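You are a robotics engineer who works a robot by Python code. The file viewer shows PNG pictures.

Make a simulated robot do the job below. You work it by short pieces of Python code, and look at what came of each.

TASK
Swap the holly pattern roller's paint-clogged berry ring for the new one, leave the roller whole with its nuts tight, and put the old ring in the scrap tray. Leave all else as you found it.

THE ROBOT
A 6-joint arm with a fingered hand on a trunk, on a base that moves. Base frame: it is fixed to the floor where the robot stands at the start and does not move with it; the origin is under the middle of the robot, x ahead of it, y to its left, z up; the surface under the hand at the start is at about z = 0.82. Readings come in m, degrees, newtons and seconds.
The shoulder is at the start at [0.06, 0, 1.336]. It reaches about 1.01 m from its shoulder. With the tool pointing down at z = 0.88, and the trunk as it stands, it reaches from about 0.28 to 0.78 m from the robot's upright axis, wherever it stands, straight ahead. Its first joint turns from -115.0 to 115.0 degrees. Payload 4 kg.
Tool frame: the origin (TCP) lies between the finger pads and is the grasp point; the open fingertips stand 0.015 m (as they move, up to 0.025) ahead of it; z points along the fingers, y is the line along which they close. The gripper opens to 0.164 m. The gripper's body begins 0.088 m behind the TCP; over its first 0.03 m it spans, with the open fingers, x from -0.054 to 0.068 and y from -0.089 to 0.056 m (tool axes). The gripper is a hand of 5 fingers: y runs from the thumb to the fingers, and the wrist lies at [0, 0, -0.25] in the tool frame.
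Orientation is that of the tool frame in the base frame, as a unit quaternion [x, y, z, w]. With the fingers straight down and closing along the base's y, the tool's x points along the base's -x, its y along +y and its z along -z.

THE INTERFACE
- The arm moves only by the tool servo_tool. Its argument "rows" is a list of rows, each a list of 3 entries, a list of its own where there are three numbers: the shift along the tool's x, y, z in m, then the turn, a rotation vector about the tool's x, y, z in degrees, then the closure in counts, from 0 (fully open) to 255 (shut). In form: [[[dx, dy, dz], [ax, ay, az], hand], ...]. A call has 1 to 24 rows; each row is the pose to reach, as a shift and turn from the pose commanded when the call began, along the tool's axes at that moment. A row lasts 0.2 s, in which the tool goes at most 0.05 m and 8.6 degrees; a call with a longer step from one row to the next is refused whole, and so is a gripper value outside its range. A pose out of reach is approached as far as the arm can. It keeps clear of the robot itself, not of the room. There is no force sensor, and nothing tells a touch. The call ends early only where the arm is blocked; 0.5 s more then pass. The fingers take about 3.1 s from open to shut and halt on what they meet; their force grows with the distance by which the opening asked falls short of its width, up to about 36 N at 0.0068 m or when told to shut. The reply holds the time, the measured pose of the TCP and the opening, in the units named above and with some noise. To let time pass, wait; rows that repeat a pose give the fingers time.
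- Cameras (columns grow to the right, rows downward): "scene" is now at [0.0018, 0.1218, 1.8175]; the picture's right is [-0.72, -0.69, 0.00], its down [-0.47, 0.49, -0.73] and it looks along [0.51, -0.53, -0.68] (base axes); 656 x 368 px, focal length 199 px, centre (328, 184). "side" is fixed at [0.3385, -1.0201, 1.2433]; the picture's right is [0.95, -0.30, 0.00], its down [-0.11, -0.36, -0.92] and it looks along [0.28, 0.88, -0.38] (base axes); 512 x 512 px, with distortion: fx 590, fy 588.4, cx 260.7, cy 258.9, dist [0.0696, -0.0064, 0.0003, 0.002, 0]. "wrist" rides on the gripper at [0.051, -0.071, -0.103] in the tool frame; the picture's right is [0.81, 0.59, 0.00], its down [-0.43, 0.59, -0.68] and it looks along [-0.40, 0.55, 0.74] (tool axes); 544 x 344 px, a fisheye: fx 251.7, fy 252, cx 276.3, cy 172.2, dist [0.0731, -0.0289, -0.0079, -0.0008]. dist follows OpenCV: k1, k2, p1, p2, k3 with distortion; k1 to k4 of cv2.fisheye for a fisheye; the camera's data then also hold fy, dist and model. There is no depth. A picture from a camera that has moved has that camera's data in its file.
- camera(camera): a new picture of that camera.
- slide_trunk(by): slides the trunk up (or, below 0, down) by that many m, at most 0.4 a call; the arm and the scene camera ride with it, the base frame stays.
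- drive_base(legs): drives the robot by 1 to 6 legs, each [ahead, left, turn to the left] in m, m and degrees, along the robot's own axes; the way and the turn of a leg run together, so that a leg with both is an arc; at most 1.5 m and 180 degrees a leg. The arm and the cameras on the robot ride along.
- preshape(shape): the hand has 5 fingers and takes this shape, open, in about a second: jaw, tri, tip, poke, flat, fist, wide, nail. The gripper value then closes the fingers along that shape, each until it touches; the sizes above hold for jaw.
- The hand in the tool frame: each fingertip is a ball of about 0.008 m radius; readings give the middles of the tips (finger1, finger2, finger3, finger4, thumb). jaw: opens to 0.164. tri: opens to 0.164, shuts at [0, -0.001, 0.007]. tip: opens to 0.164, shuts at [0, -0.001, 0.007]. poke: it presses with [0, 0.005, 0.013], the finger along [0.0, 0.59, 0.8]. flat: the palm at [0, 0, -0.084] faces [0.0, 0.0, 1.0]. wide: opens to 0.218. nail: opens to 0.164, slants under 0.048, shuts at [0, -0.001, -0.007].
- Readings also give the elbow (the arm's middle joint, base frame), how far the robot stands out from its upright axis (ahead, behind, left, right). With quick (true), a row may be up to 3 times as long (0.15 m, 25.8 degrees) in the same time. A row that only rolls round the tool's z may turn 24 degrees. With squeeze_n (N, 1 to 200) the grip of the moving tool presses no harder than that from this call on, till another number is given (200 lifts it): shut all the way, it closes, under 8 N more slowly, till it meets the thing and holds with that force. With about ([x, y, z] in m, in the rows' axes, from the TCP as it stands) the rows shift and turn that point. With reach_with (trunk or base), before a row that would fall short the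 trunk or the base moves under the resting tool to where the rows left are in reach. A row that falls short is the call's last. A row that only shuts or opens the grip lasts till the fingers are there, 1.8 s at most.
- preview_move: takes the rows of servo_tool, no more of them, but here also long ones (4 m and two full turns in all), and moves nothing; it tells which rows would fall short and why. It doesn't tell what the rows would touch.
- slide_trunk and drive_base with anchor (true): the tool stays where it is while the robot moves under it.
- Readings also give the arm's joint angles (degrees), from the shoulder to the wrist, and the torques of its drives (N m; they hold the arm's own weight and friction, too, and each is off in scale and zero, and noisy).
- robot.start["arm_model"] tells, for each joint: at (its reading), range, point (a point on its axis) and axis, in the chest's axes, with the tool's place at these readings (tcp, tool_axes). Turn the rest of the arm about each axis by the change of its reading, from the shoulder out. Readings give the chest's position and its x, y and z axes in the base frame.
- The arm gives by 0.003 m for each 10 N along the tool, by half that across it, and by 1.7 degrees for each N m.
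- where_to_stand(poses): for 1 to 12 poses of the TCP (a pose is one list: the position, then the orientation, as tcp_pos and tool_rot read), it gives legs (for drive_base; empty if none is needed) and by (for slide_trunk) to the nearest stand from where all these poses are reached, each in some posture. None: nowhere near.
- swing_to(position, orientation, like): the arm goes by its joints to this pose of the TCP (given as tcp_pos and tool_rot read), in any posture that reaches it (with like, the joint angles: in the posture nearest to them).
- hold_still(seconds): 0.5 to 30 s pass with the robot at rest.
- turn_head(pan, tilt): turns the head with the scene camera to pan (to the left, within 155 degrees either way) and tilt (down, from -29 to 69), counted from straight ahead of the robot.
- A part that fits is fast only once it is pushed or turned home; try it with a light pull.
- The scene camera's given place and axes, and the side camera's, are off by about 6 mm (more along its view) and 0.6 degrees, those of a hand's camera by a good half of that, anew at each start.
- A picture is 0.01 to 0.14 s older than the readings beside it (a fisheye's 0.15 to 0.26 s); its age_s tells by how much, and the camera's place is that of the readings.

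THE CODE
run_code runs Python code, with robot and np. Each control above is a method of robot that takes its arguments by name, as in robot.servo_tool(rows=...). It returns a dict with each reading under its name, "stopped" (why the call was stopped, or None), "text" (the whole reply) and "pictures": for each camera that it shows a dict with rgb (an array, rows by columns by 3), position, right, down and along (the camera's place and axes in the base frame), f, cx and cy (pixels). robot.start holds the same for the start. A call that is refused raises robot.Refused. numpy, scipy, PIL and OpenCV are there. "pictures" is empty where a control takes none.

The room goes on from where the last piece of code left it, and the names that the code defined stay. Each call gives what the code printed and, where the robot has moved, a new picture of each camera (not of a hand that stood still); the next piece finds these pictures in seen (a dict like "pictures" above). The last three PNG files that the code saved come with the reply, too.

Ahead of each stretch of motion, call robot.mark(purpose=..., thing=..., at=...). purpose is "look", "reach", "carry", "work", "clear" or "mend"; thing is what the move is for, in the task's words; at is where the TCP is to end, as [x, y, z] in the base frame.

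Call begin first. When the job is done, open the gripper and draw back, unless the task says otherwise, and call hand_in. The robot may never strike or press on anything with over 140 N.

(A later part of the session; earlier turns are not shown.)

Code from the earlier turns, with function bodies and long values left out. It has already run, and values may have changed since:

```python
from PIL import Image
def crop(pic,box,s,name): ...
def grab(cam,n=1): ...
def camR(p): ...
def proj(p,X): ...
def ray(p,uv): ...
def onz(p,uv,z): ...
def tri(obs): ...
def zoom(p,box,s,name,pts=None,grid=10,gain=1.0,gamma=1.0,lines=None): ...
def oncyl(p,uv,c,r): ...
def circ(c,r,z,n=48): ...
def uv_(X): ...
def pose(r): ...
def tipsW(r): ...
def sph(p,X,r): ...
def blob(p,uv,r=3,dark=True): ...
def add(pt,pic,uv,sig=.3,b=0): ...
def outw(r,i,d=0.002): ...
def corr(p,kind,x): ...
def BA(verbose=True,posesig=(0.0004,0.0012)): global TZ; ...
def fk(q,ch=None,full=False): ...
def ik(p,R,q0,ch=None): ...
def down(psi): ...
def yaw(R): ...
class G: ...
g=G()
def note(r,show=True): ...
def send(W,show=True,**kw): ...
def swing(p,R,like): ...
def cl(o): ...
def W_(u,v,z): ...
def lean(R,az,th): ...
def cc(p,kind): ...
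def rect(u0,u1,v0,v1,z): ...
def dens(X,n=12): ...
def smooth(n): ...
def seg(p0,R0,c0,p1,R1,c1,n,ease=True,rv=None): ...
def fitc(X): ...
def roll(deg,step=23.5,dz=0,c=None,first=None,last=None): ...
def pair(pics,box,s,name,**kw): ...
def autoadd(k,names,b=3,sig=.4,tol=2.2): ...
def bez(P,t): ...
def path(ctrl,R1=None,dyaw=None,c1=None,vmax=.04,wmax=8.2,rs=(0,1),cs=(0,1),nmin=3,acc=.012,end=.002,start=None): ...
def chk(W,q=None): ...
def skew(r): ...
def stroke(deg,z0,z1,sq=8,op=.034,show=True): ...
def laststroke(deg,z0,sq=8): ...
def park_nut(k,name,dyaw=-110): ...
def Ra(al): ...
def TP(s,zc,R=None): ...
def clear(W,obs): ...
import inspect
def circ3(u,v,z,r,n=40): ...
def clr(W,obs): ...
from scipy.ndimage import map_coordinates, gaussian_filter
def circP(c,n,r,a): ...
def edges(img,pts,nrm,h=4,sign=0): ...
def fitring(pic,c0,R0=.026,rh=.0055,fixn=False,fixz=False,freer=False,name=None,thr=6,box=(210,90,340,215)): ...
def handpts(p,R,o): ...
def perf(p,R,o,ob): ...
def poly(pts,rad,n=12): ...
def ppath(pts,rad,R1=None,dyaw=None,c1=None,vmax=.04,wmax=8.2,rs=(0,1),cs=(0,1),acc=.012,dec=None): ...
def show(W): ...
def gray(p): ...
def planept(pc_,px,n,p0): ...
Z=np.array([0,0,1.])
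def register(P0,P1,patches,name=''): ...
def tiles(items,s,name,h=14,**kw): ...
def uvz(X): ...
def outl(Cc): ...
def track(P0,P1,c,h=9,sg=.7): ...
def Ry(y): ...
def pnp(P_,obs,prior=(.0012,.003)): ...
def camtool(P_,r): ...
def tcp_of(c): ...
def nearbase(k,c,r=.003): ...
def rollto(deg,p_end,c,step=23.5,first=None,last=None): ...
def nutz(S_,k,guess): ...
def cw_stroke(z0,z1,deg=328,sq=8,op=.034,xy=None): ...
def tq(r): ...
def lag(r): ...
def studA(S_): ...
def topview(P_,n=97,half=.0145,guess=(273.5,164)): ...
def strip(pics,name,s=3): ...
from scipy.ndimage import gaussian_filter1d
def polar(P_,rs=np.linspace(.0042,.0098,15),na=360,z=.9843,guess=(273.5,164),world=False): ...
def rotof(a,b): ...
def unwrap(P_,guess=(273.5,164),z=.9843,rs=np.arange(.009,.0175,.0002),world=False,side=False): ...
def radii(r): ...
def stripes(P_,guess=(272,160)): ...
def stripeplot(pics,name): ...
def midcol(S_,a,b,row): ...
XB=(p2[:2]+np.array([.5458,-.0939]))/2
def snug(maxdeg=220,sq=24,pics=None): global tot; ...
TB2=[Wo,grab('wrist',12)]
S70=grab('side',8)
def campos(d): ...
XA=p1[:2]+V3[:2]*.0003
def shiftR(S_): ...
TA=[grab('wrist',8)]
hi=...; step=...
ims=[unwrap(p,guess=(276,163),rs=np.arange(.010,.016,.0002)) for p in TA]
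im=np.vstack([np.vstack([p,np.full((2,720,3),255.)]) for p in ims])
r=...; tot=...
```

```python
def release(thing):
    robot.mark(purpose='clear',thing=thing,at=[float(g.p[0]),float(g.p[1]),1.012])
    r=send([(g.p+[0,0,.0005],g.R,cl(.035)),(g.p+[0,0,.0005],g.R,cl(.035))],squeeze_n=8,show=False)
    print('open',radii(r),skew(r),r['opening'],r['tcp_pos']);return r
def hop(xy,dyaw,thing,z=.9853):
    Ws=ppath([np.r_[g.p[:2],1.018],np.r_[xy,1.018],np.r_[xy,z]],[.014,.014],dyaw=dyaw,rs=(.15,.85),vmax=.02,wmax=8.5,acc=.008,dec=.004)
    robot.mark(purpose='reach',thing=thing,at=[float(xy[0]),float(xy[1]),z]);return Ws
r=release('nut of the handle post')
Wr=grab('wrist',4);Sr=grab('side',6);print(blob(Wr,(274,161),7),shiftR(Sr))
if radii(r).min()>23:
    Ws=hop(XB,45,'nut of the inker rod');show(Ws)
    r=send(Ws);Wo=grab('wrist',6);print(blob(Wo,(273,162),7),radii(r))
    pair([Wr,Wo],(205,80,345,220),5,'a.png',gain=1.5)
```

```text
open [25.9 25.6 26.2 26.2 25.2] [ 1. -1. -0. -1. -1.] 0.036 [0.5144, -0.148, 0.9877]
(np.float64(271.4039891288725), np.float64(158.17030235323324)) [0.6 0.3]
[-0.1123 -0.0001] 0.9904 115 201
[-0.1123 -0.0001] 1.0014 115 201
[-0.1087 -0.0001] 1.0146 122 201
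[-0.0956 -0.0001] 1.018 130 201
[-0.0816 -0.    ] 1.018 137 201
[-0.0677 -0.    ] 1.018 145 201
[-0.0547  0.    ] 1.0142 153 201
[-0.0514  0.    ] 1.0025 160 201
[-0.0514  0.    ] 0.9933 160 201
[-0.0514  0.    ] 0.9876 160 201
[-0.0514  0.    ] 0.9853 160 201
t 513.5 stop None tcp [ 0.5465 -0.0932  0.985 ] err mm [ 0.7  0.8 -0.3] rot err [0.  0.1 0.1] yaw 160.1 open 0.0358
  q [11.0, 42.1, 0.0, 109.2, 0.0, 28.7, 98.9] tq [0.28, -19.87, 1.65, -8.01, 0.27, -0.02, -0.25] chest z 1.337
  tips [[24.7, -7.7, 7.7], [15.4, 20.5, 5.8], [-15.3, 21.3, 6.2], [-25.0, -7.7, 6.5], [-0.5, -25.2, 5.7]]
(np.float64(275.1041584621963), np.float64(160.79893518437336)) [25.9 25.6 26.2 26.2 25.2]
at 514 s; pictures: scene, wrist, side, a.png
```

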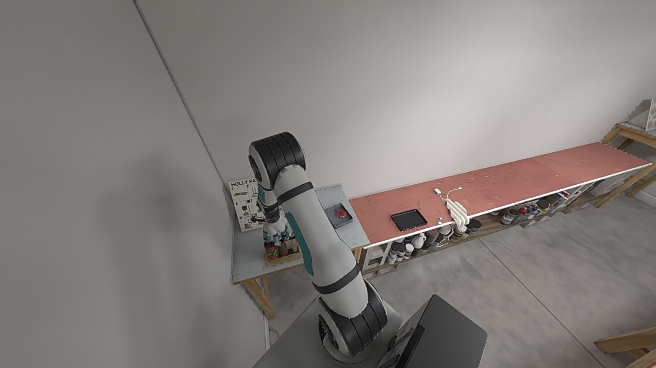

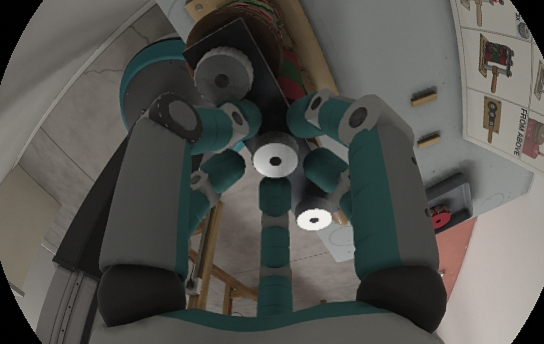

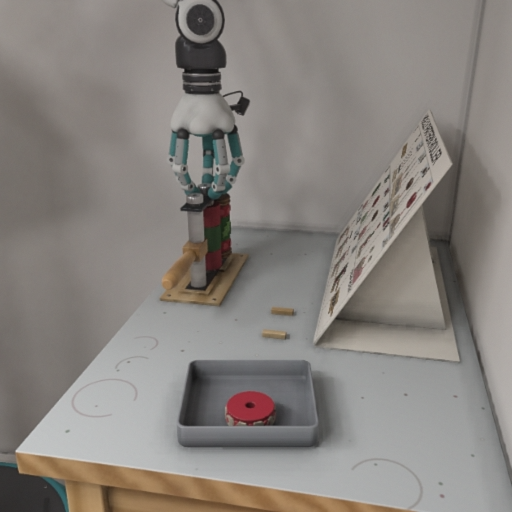

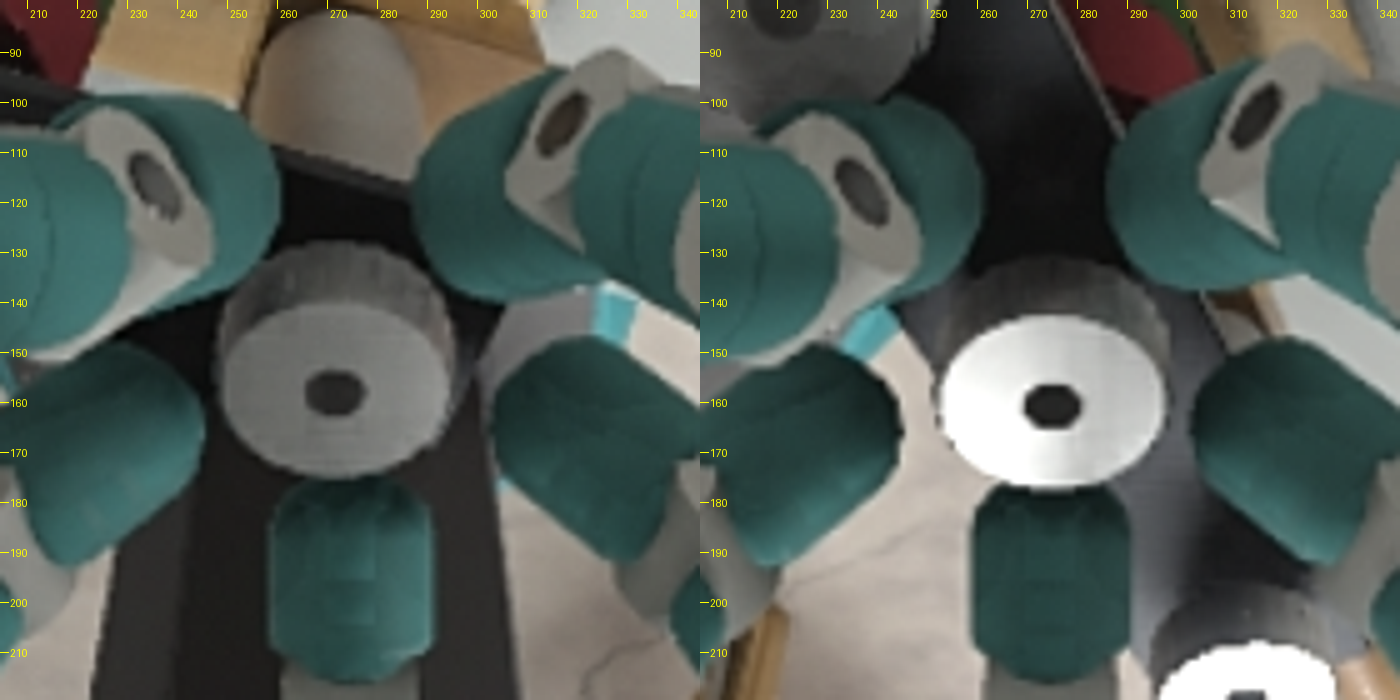

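```python
def final_snug(thing,sq=20,target=.45,maxdeg=60):
    robot.mark(purpose='work',thing=thing,at=[float(x) for x in g.p])
    r=send([(g.p,g.R,255)],squeeze_n=sq,show=False);print('grip',tq(r),radii(r),skew(r),r['opening'],r['tcp_pos'])
    tot=0;Ts=[];pics=[]
    while tot<maxdeg:
        r=send(rollto(-7,g.p,255,step=7),squeeze_n=sq,show=False);tot+=7;pics.append(grab('wrist',4));sA=shiftR(grab('side',3));T=tq(r)+.34;Ts.append(T)
        print(tot,'T %.2f'%T,lag(r),radii(r),skew(r),r['opening'],r['tcp_pos'][2],r['joint torques'][:2],sA,np.round(blob(pics[-1],(274,162),7),1))
        if (len(Ts)>1 and np.mean(Ts[-2:])>target-.02) or T>.56 or np.abs(skew(r)).max()>20 or r['stopped'] or abs(sA[0])>2.8 or radii(r).mean()<15.3: break
        if len(Ts)>=3: sq=max(sq,27)
    return pics
pics=final_snug('nut of the inker rod')
pair(pics[-4:],(240,120,310,195),5.3,'a.png',gain=1.6)
```

```text
grip -0.28 [15.3 15.9 17.4 14.7 14.1] [-5. -2. -0.  3.  0.] 0.0172 [0.5461, -0.093, 0.9845]
7 T 0.14 0.2 [14.6 17.  17.4 14.1 13.5] [-12.  -7.  -6.  -5.   1.] 0.0175 0.9846 [1.37, -20.01] [ 0.8 -0.1] [276.5 162.5]
14 T 0.11 0.3 [15.6 16.8 16.8 12.7 13.5] [-14. -11. -11.  -5.   1.] 0.0169 0.9846 [1.2, -20.27] [1.3 0.1] [277.6 161.4]
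at 516 s; pictures: scene, wrist, side, a.png
```

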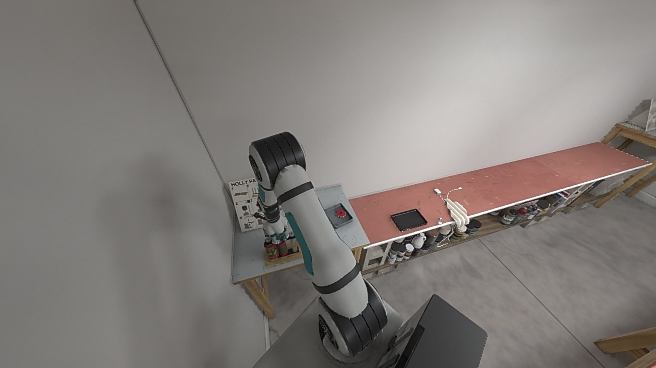

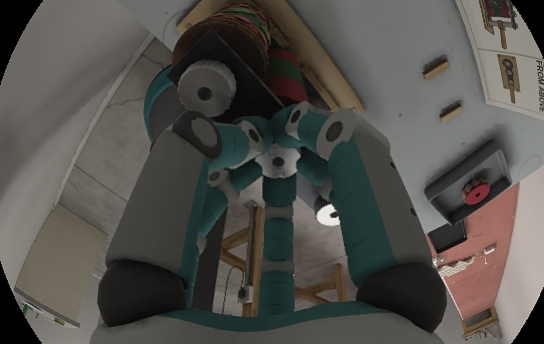

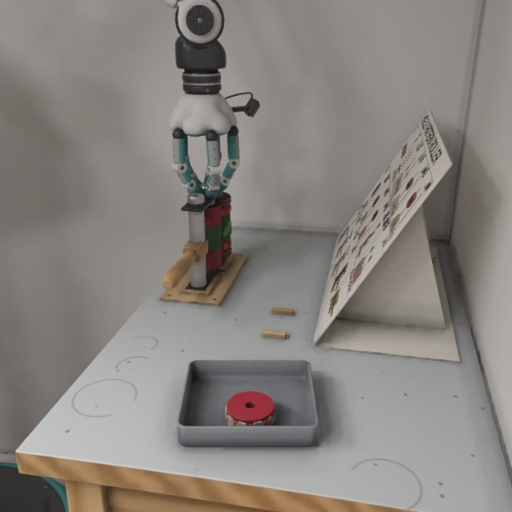

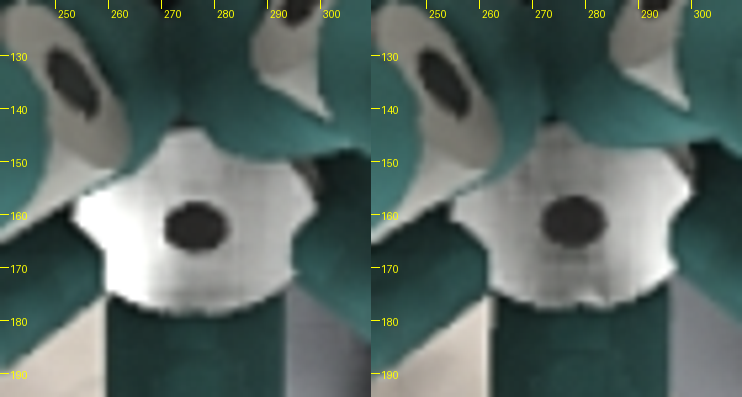

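```python
robot.mark(purpose='mend',thing='nut of the inker rod',at=[float(XB[0]),float(XB[1]),.986])
r=send([(g.p,g.R,cl(.035)),(g.p,g.R,cl(.035))],squeeze_n=8,show=False);print(radii(r),r['opening'])
if radii(r).min()>22.5:
    r=send(rollto(39,np.r_[XB,.986],cl(.034),step=14),show=False)
    Wo=grab('wrist',6);print(blob(Wo,(273,162),7),radii(r),round(yaw(g.R)))
    robot.mark(purpose='work',thing='nut of the inker rod',at=[float(x) for x in g.p])
    r=send([(g.p,g.R,255)],squeeze_n=16,show=False);print('grip',tq(r),radii(r),skew(r),r['opening'],r['tcp_pos'])
    pics=[grab('wrist',8)];tot=0;Ts=[];sq=16
    while tot<60 and radii(r).mean()>16.2:
        r=send(rollto(-6,g.p,255,step=7),squeeze_n=sq,show=False);tot+=6;pics.append(grab('wrist',8));sA=shiftR(grab('side',3));T=tq(r)+.34;Ts.append(T)
        print(tot,sq,'T %.2f'%T,lag(r),radii(r),skew(r),r['opening'],r['tcp_pos'][2],r['joint torques'][:2],sA,np.round(blob(pics[-1],(274,162),7),1))
        if (len(Ts)>1 and np.mean(Ts[-2:])>.42) or T>.55 or np.abs(skew(r)).max()>20 or r['stopped'] or abs(sA[0])>2.8: break
        if T>.2 and sq<27:
            sq=28;r=send([(g.p,g.R,255)],squeeze_n=sq,show=False);print('  harder T %.2f'%(tq(r)+.34),radii(r),skew(r))
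    pair(pics[-4:],(240,120,310,195),5.3,'a.png',gain=1.6)
```

```text
[25.7 25.1 25.6 24.9 25. ] 0.0344
(np.float64(275.41337504165733), np.float64(161.26618970418335)) [25.7 25.1 26.3 24.9 25. ] -175
grip -0.32 [18.9 19.  19.7 17.8 17.7] [-2. -1.  0.  2.  1.] 0.0204 [0.5471, -0.0943, 0.9856]
6 16 T 0.01 0.2 [17.5 18.7 18.1 17.1 17.2] [-0. -4. -3. -3.  1.] 0.0198 0.9842 [2.16, -20.75] [0.7 0.1] [275.1 161.8]
12 16 T 0.24 0.2 [17.4 18.2 18.1 17.1 17.2] [-6. -9. -7. -3.  1.] 0.0195 0.984 [2.48, -20.69] [0.6 0.3] [275.  162.2]
  harder T 0.20 [16.6 17.5 17.8 17.1 15.4] [-7. -6. -2. -3. -1.]
18 28 T 0.30 0.5 [13.8 16.3 20.4 16.8 15.2] [-9. -5. -3. 44. -4.] 0.0196 0.9853 [2.19, -19.99] [-0.9  0.1] [274.6 163.2]
at 523 s; pictures: scene, wrist, side, a.png
```

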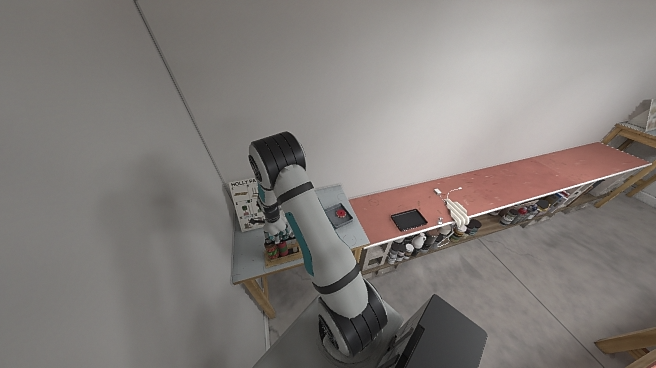

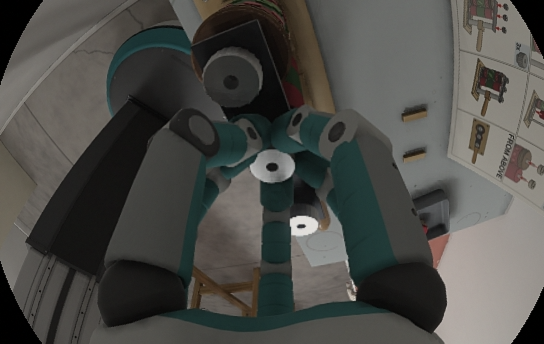

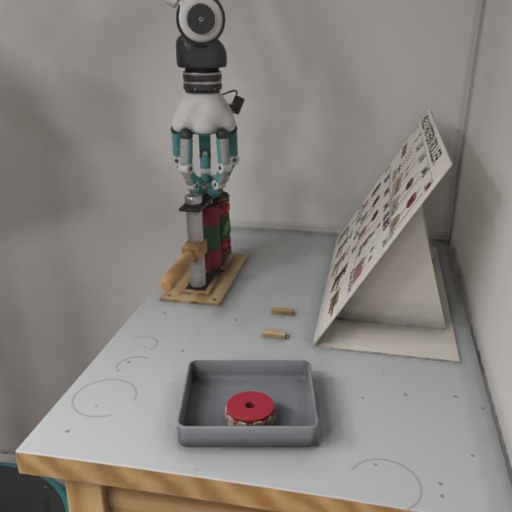

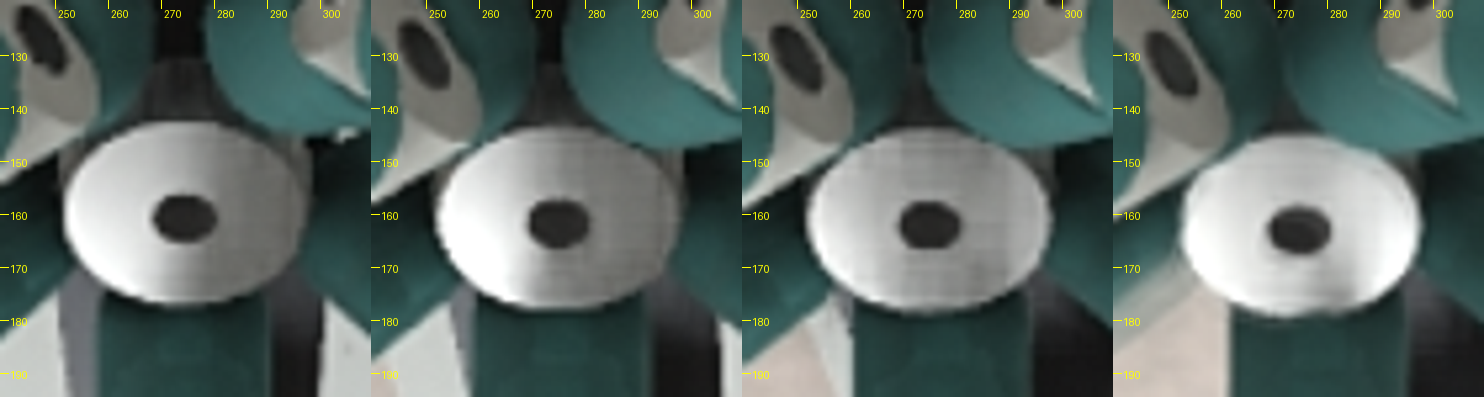

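```python
r=release('nut of the inker rod')
Wend=grab('wrist',30);Send=grab('side',8);print(blob(Wend,(274,160),7),shiftR(Send))
def knurl(P_,guess,zt=.9835,half=55):
    q=blob(P_,guess,7);c=cc(P_,'wrist');X=onz(c,q,zt);d=np.array(c['position'])-X;a0=np.degrees(np.arctan2(d[1],d[0]))
    A=np.arange(np.floor(a0-half),np.floor(a0-half)+2*half,.5);a=np.radians(A);out=[]
    for dz in np.arange(.0005,.0125,.0005):
        px=proj(c,X+.013*np.c_[np.cos(a),np.sin(a),0*a]-Z*dz)
        out.append(map_coordinates(P_['avg'].mean(2),[px[:,1],px[:,0]],order=3))
    o=np.log(np.clip(np.array(out),1,None));o=o-gaussian_filter1d(o,12,axis=1,mode='nearest')
    s=o[3:17].mean(0)*np.hanning(len(A));z=(s*np.exp(-1j*24*a)).sum()/np.hanning(len(A)).sum()
    alt=[abs((s*np.exp(-1j*n*a)).sum())/np.hanning(len(A)).sum() for n in(16,20,24,28,32,36,48)]
    return A,o,round((-np.degrees(np.angle(z))/24)%15,1),round(abs(z),4),np.round(alt,4)
rows=[]
for nm,P_,gs in(('before2',TB2[0],(273.6,160.5)),('before4',Wo,(275.4,161.3)),('after4',Wend,(274,160))):
    A,o,ph,am,alt=knurl(P_,gs);print(nm,A[0],ph,am,alt);rows.append((A,o))
a0=min(r_[0][0] for r_ in rows);a1=max(r_[0][-1] for r_ in rows);n=int((a1-a0)*2)+1;im=np.zeros((0,n))
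for A,o in rows:
    b=np.zeros((o.shape[0]+1,n));i=int((A[0]-a0)*2);b[:-1,i:i+len(A)]=o;b[-1]=1;im=np.vstack([im,b])
Image.fromarray(np.clip(im*1200+128,0,255).astype(np.uint8)).resize((n*5,im.shape[0]*8),Image.BICUBIC).save('a.png')
pair([TB2[0],Wo,Wend],(243,120,305,185),8,'b.png',gain=2.6)
```

```text
open [25.9 25.4 25.3 25.3 26. ] [-0.  2.  0.  0.  1.] 0.036 [0.5454, -0.0939, 0.9854]
(np.float64(272.6948093215227), np.float64(159.38990598678512)) [0.1 0.1]
before2 -7.0 5.4 0.008 [0.005  0.0136 0.008  0.0158 0.0041 0.0047 0.0081]
before4 3.0 12.0 0.0097 [0.0034 0.0044 0.0097 0.007  0.0023 0.0035 0.0089]
after4 -16.0 11.4 0.0119 [0.0023 0.0023 0.0119 0.0101 0.003  0.0011 0.005 ]
at 525 s; pictures: scene, wrist, side, a.png, b.png
```

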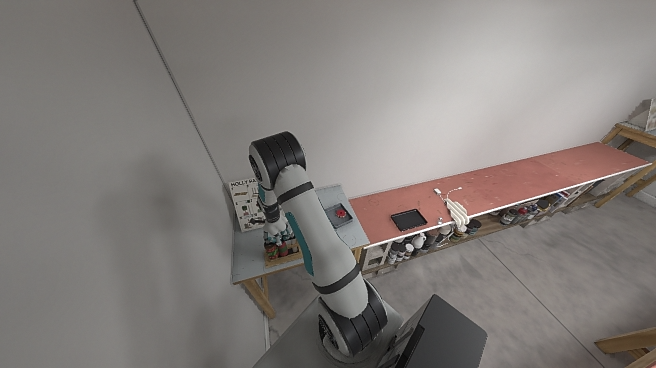

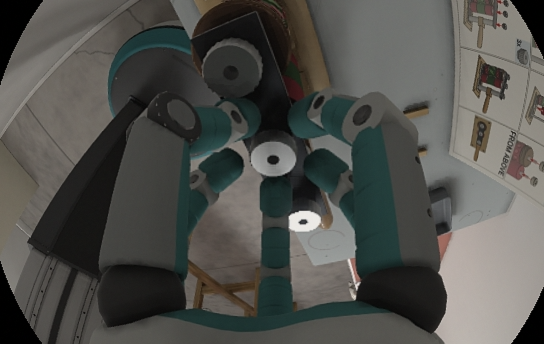

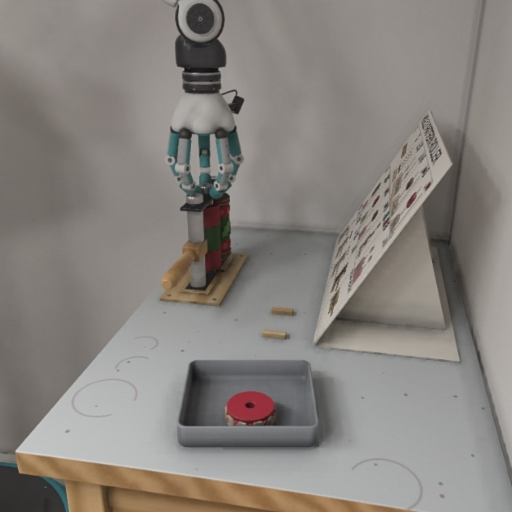

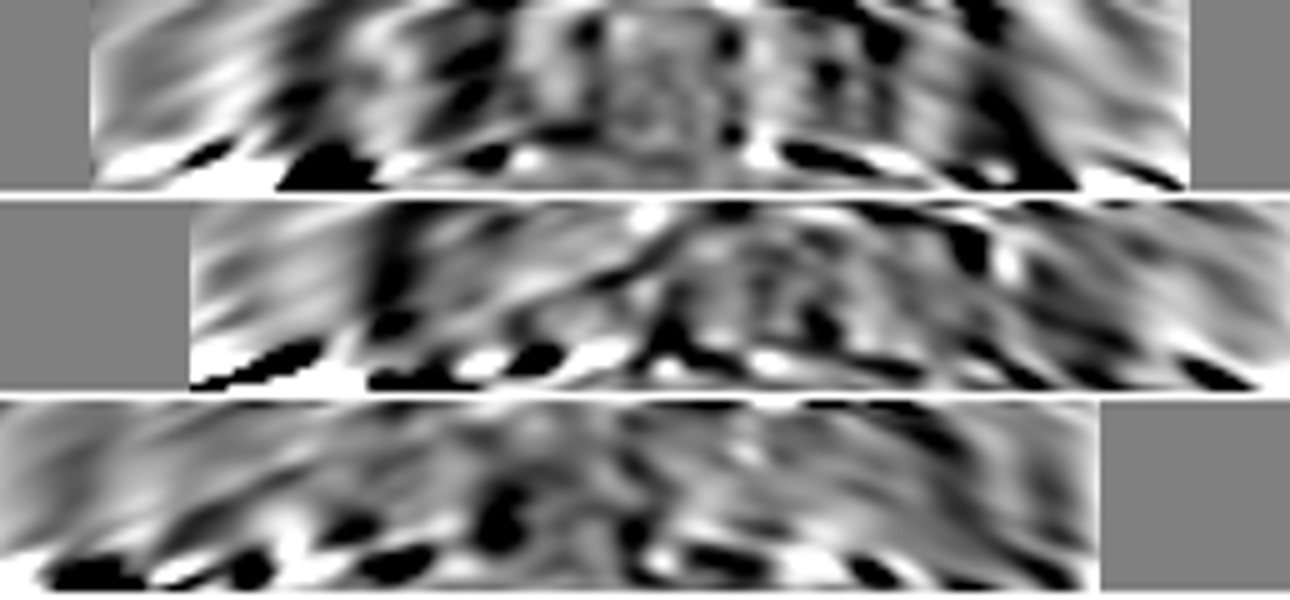

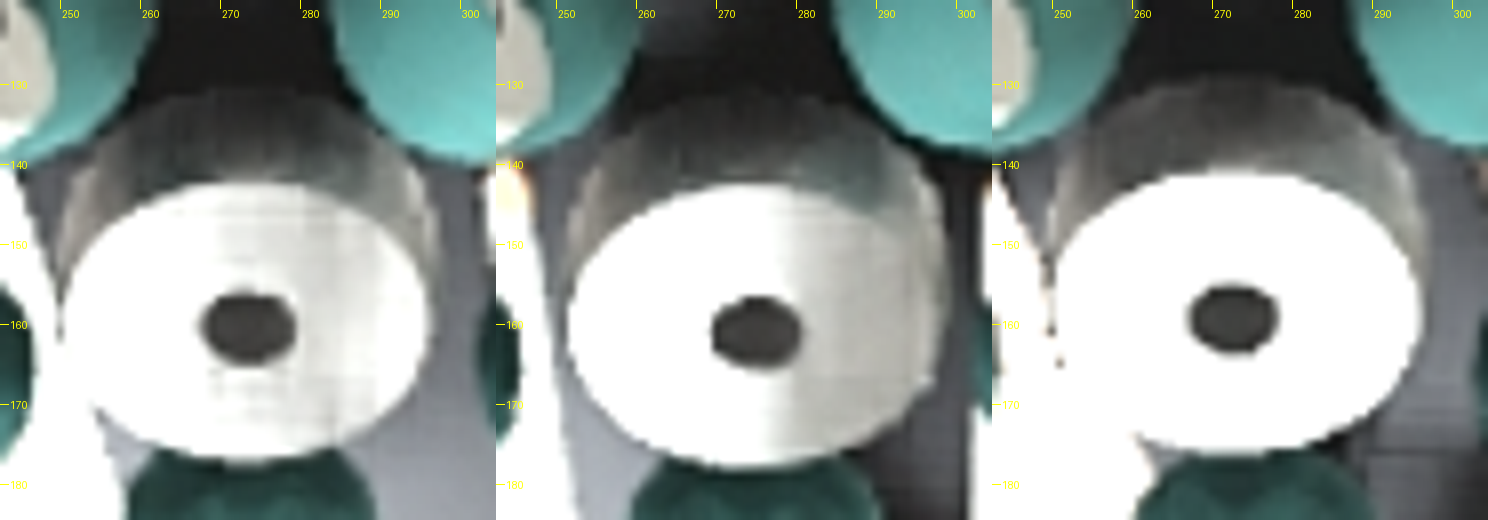

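```python
robot.mark(purpose='work',thing='nut of the inker rod',at=[float(XB[0]),float(XB[1]),.985])
# centre on the nut as seen, at the height of the deep grip
cE=cc(Wend,'wrist');pt,Rt=tcp_of(cE);Xn=onz(cE,blob(Wend,(273,160),7),pt[2]-.0032);Xr=onz(cE,(273.5,164.0),pt[2]);d=(Xn-Xr)[:2];print('offset mm',d*1000)
XB2=XB+np.clip(d*.5,-.0006,.0006)
r=send(rollto(17,np.r_[XB2,.9848],cl(.034),step=9),show=False);print(blob(grab('wrist',3),(273,162),7),round(yaw(g.R)))
r=send([(g.p,g.R,255),(g.p,g.R,255)],squeeze_n=24,show=False);print('grip',tq(r),radii(r),skew(r),r['opening'],r['tcp_pos'])
pics=[grab('wrist',6)];tot=0;Ts=[]
for step in(10,5,5,5,5,5,5):
    if radii(r).mean()<15.6: break
    r=send(rollto(-step,g.p,255,step=2.6),squeeze_n=24,show=False);tot+=step;pics.append(grab('wrist',6));sA=shiftR(grab('side',3));T=tq(r)+.34;Ts.append(T)
    print(tot,'T %.2f'%T,lag(r),radii(r),skew(r),r['opening'],r['tcp_pos'][2],r['joint torques'][:2],sA,np.round(blob(pics[-1],(274,162),7),1))
    if (len(Ts)>1 and np.mean(Ts[-2:])>.43) or T>.55 or (np.abs(skew(r))>25).sum()>1 or r['stopped'] or abs(sA[0])>2.5 or (len(Ts)>2 and T<.15): break
pair(pics[-4:],(240,120,310,195),5.3,'a.png',gain=1.6)
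```

```text
offset mm [0.1064 0.7105]
(np.float64(274.4196485290395), np.float64(163.42583620062496)) -176
grip -0.42 [15.9 19.1 17.3 16.9 15.6] [ 2.  1.  3. -3. -0.] 0.0197 [0.5468, -0.0937, 0.9853]
10 T 0.22 0.2 [14.5 16.6 16.  15.  15.1] [-7. -8. -7. -7. -5.] 0.0188 0.984 [1.31, -19.22] [ 0.1 -0.1] [274.1 163.2]
at 528 s; pictures: scene, wrist, side, a.png
```

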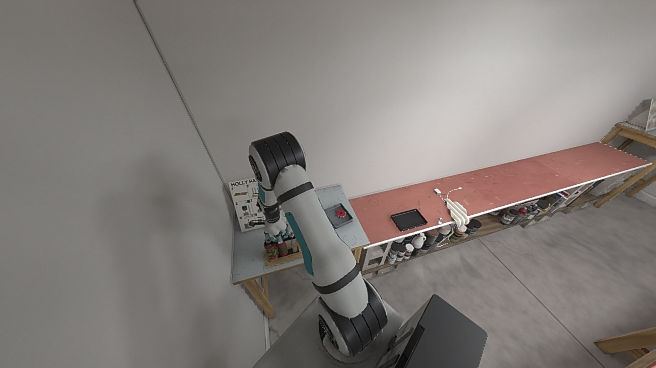

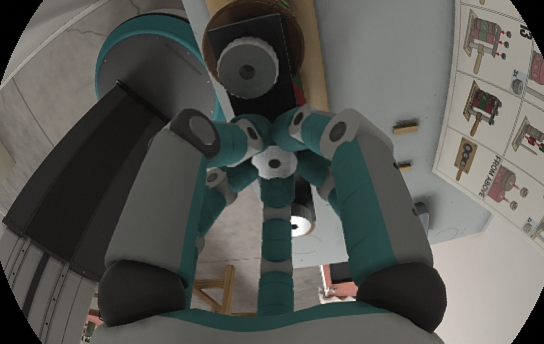

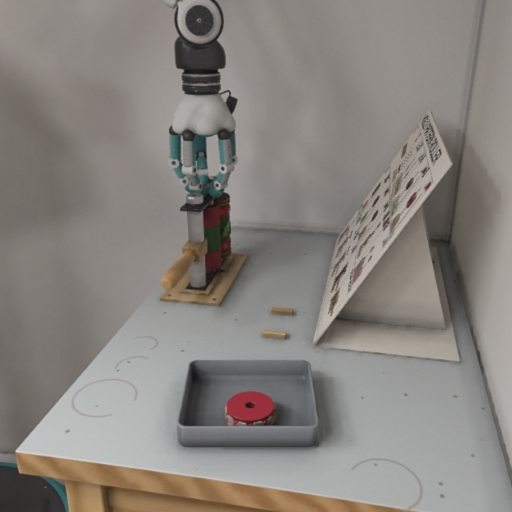

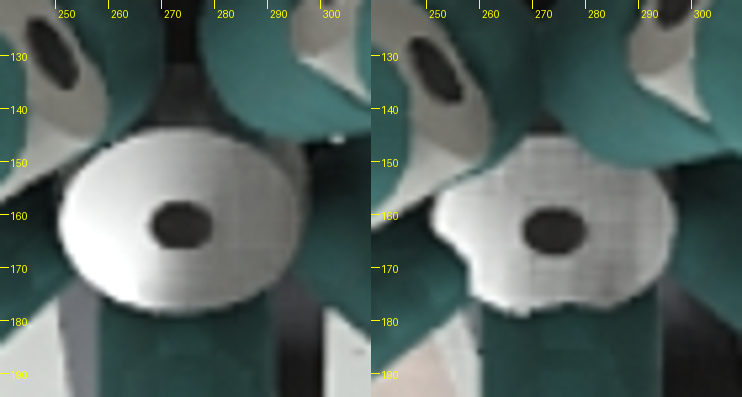

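```python
for step in(5,5,5,5,5):
    r=send(rollto(-step,g.p,255,step=2.6),squeeze_n=24,show=False);tot+=step;pics.append(grab('wrist',6));sA=shiftR(grab('side',3));T=tq(r)+.34;Ts.append(T)
    print(tot,'T %.2f'%T,lag(r),radii(r),skew(r),r['opening'],r['tcp_pos'][2],r['joint torques'][:2],sA,np.round(blob(pics[-1],(274,162),7),1))
    if np.mean(Ts[-2:])>.43 or T>.55 or (np.abs(skew(r))>25).sum()>1 or r['stopped'] or abs(sA[0])>2.5 or T<.12 or radii(r).mean()<13.5: break
pair(pics[-4:],(240,120,310,195),5.3,'a.png',gain=1.6)
```

```text
15 T 0.26 0.7 [14.5 16.3 15.4 15.  15. ] [ -7. -15. -10.  -7.  -1.] 0.0188 0.984 [1.14, -20.55] [-0.1 -0. ] [274.2 163.2]
20 T 0.41 0.7 [11.3 15.6 17.9 17.4 15. ] [ 1. -2. -3. 48. -1.] 0.0187 0.9839 [2.12, -20.07] [0.2 1. ] [274.  163.2]
25 T -0.09 0.0 [12.6  2.8 15.  12.6  9.1] [ 8. 44.  2. -4.  2.] 0.0 0.9854 [0.65, -20.04] [-1. -1.] [281.8 155.1]
at 531 s; pictures: scene, wrist, side, a.png
```

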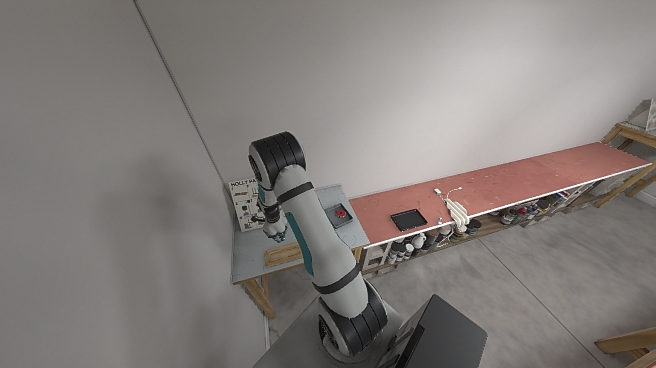

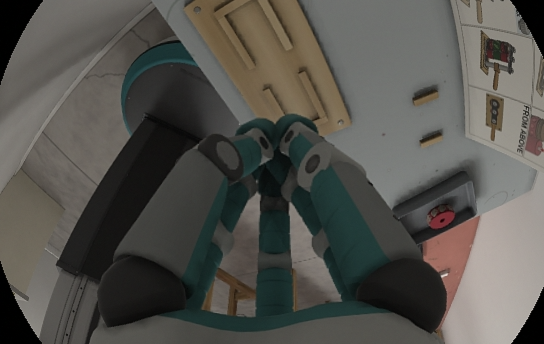

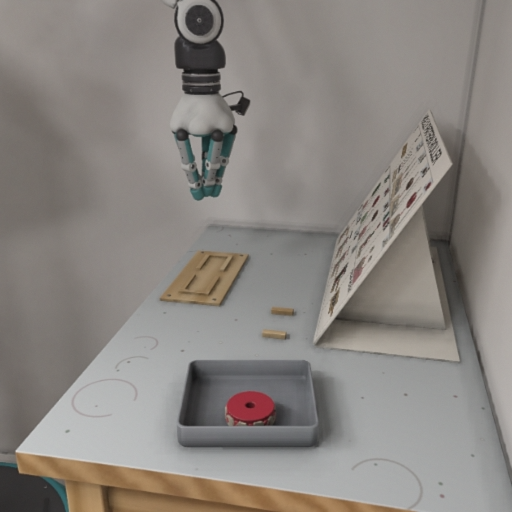

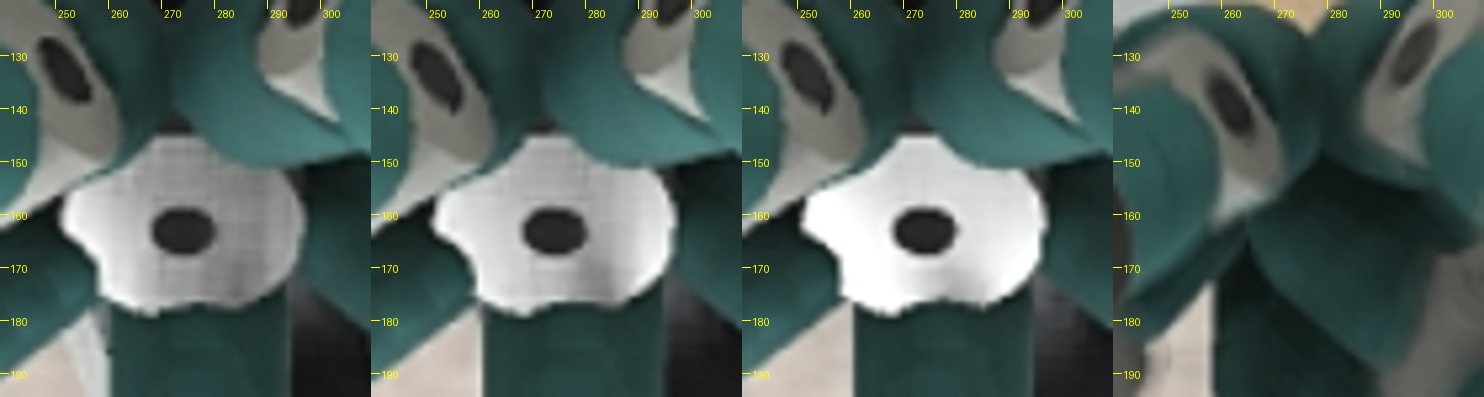

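```python
SX=grab('scene',8);WX=grab('wrist',6);DX=grab('side',4)
zoom(SX,(130,170,460,368),4.4,'a.png',grid=20,gain=1.5)
zoom(WX,(0,0,544,344),2.6,'b.png',grid=50,gain=1.5)
zoom(DX,(0,0,512,512),2,'c.png',grid=50)
print(g.r['text'])
```

```text
time_s: 531.0
tcp_pos: [0.5465, -0.0931, 0.9854]
tool_rot: [0.983, -0.182, 0.001, -0.001]
opening: 0.0
shape: jaw
fingertips: [[0.0124, -0.0022, 0.0112], [-0.0004, 0.0028, 0.0076], [-0.0092, 0.0118, 0.0111], [-0.0122, -0.003, 0.0124], [0.0003, -0.0091, 0.0098]]
joint angles: [11.0, 42.0, 0.0, 109.4, 0.3, 28.3, 99.7]
joint torques: [0.65, -20.04, 1.2, -8.44, 0.22, 0.17, -0.43]
elbow: [0.3212, -0.0519, 1.5716]
joints allow a turn about the tool's z of: [70.0, -270.0]
trunk travel left (down, up): [-0.864, 0.126]
robot x, y, heading: [-0.0026, -0.0006, -0.2]
stands out: [0.646, 0.343, 0.308, 0.31]
chest position: [0.0022, 0.0011, 1.3366]
chest axes: [[1.0, 0.0, -0.0017], [0.0, 1.0, -0.0004], [0.0017, 0.0004, 1.0]]
head pan, tilt: [-46.1, 42.9]
at 532 s; pictures: a.png, b.png, c.png
```

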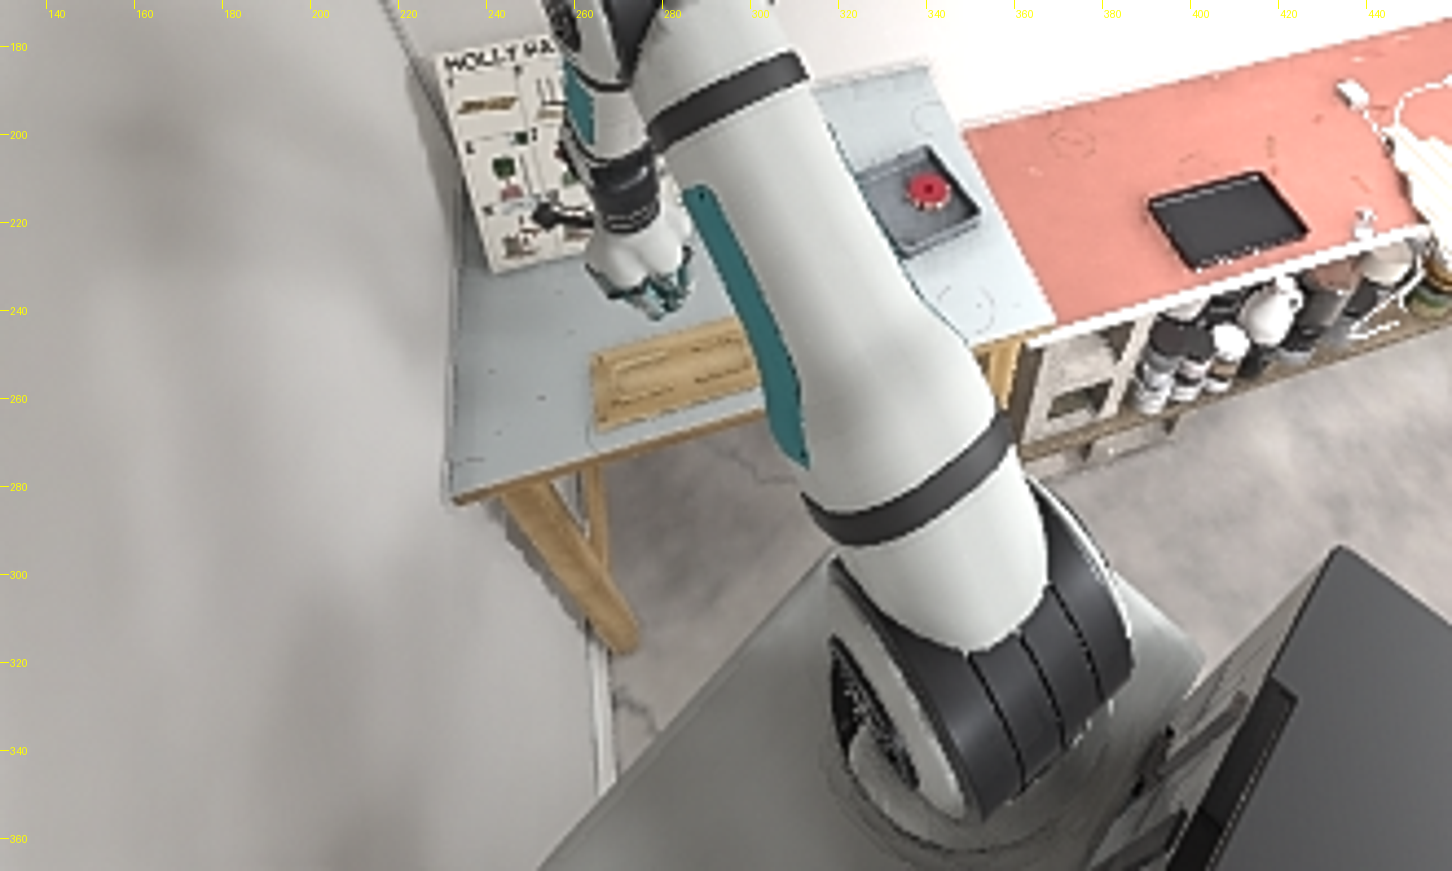

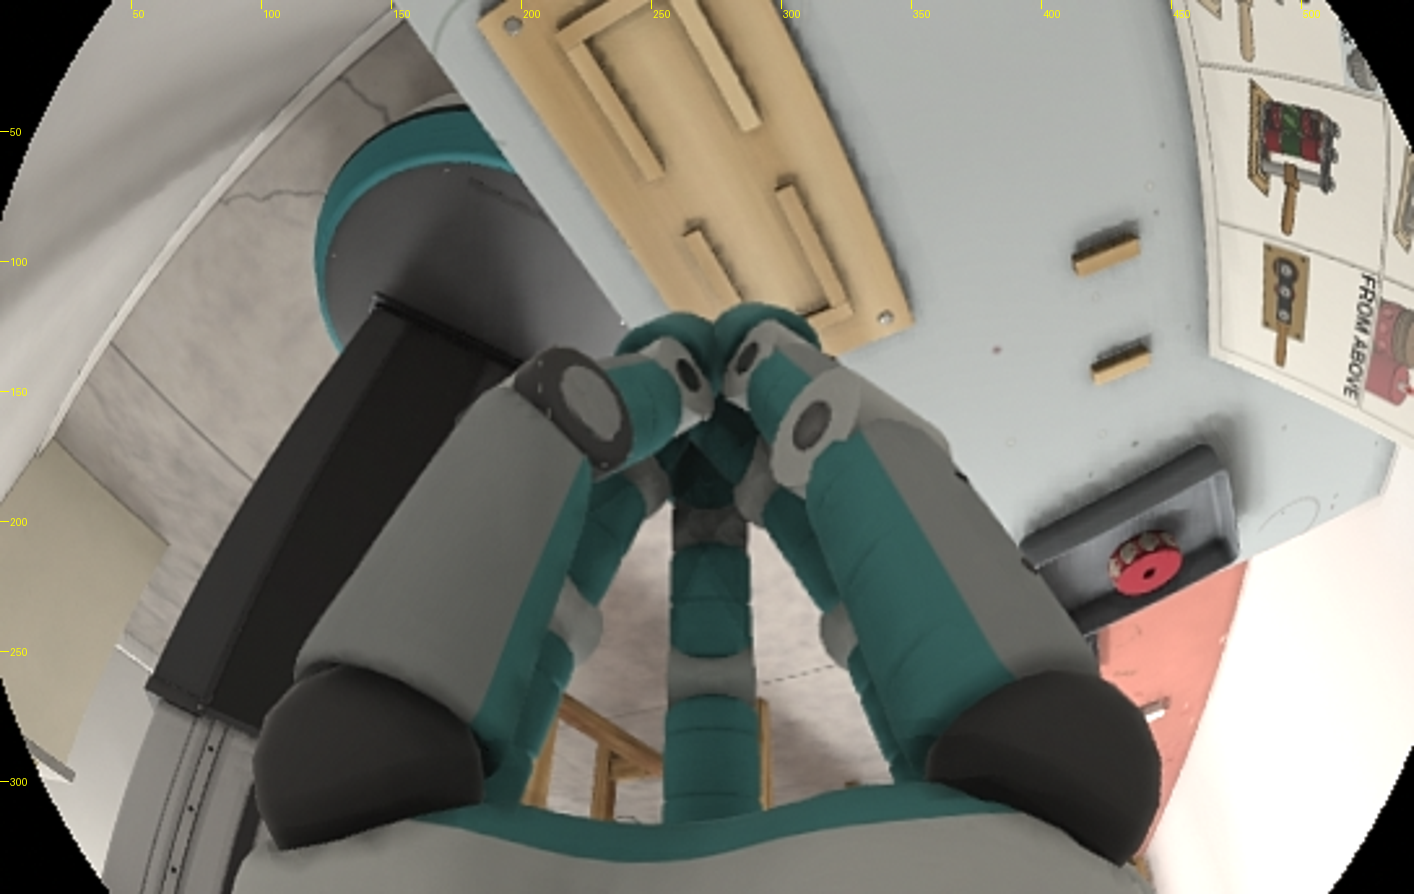

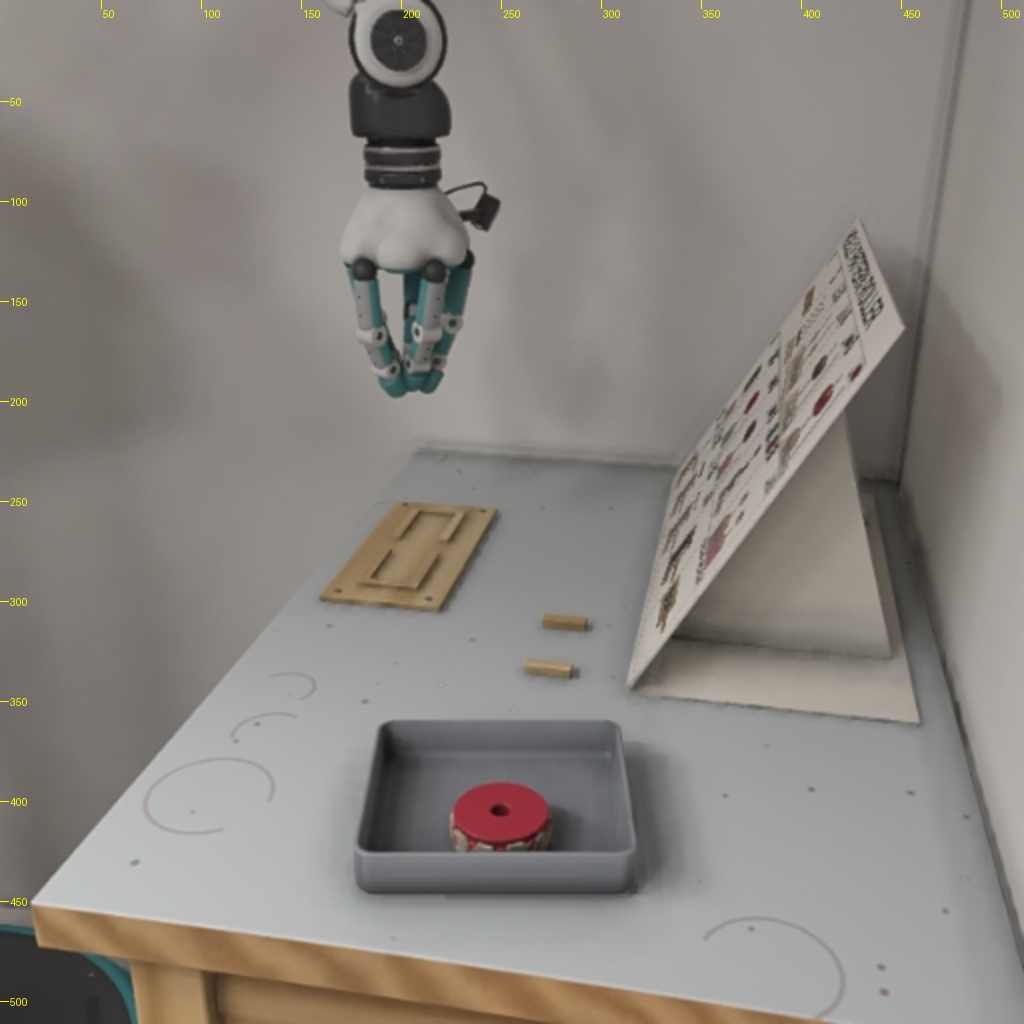

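```python
zoom(WX,(190,80,280,150),14,'a.png',grid=10,gain=2)
Wc=cc(WX,'wrist')
for z in(0,.2,.25,.3,.35): print(z,onz(Wc,(240,124),z),'rim',onz(Wc,(126,105),z),onz(Wc,(170,62),z),onz(Wc,(135,78),z),onz(Wc,(195,65),z))
print(robot.start['arm_model'])
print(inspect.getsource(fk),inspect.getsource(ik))
zoom(DX,(0,440,110,512),10,'b.png',gain=2)
```

```text
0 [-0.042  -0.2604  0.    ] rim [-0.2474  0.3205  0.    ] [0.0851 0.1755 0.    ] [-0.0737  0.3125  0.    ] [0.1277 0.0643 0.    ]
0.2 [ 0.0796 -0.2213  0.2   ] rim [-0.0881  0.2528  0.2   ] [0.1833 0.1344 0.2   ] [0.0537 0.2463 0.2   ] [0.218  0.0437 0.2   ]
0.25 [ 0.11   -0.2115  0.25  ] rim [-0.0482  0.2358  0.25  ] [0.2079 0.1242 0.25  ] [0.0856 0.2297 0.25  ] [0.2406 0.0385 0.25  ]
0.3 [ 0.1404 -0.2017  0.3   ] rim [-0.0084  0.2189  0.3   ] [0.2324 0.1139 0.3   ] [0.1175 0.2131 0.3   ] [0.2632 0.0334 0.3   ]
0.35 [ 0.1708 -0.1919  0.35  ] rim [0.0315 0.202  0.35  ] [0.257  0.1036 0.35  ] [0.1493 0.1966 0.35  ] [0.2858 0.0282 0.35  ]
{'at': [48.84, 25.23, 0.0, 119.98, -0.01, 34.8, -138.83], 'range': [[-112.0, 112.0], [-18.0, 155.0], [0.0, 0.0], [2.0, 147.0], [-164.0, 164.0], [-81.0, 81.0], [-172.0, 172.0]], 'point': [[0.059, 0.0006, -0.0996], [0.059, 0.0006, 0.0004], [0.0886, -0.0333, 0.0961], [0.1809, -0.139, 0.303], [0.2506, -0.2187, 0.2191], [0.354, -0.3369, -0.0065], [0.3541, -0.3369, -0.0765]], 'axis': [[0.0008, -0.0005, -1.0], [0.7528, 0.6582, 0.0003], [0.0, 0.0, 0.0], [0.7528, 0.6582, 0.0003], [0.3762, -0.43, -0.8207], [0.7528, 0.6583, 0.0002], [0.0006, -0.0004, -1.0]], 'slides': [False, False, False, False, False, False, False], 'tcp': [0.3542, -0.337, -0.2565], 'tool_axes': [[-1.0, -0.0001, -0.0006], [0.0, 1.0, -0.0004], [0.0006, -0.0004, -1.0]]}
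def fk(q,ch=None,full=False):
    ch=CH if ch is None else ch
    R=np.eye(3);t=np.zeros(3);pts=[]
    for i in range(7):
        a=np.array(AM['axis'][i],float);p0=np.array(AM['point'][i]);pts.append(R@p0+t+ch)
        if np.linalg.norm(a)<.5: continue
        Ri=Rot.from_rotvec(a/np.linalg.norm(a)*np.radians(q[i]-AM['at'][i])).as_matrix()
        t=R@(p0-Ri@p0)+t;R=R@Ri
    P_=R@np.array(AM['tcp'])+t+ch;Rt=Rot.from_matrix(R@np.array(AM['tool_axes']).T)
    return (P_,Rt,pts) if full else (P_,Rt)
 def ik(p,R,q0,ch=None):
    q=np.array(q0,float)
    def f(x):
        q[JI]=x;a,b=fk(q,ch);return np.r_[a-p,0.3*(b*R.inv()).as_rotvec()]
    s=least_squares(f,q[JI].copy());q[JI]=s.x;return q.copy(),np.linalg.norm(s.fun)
at 532 s; pictures: a.png, b.png
```

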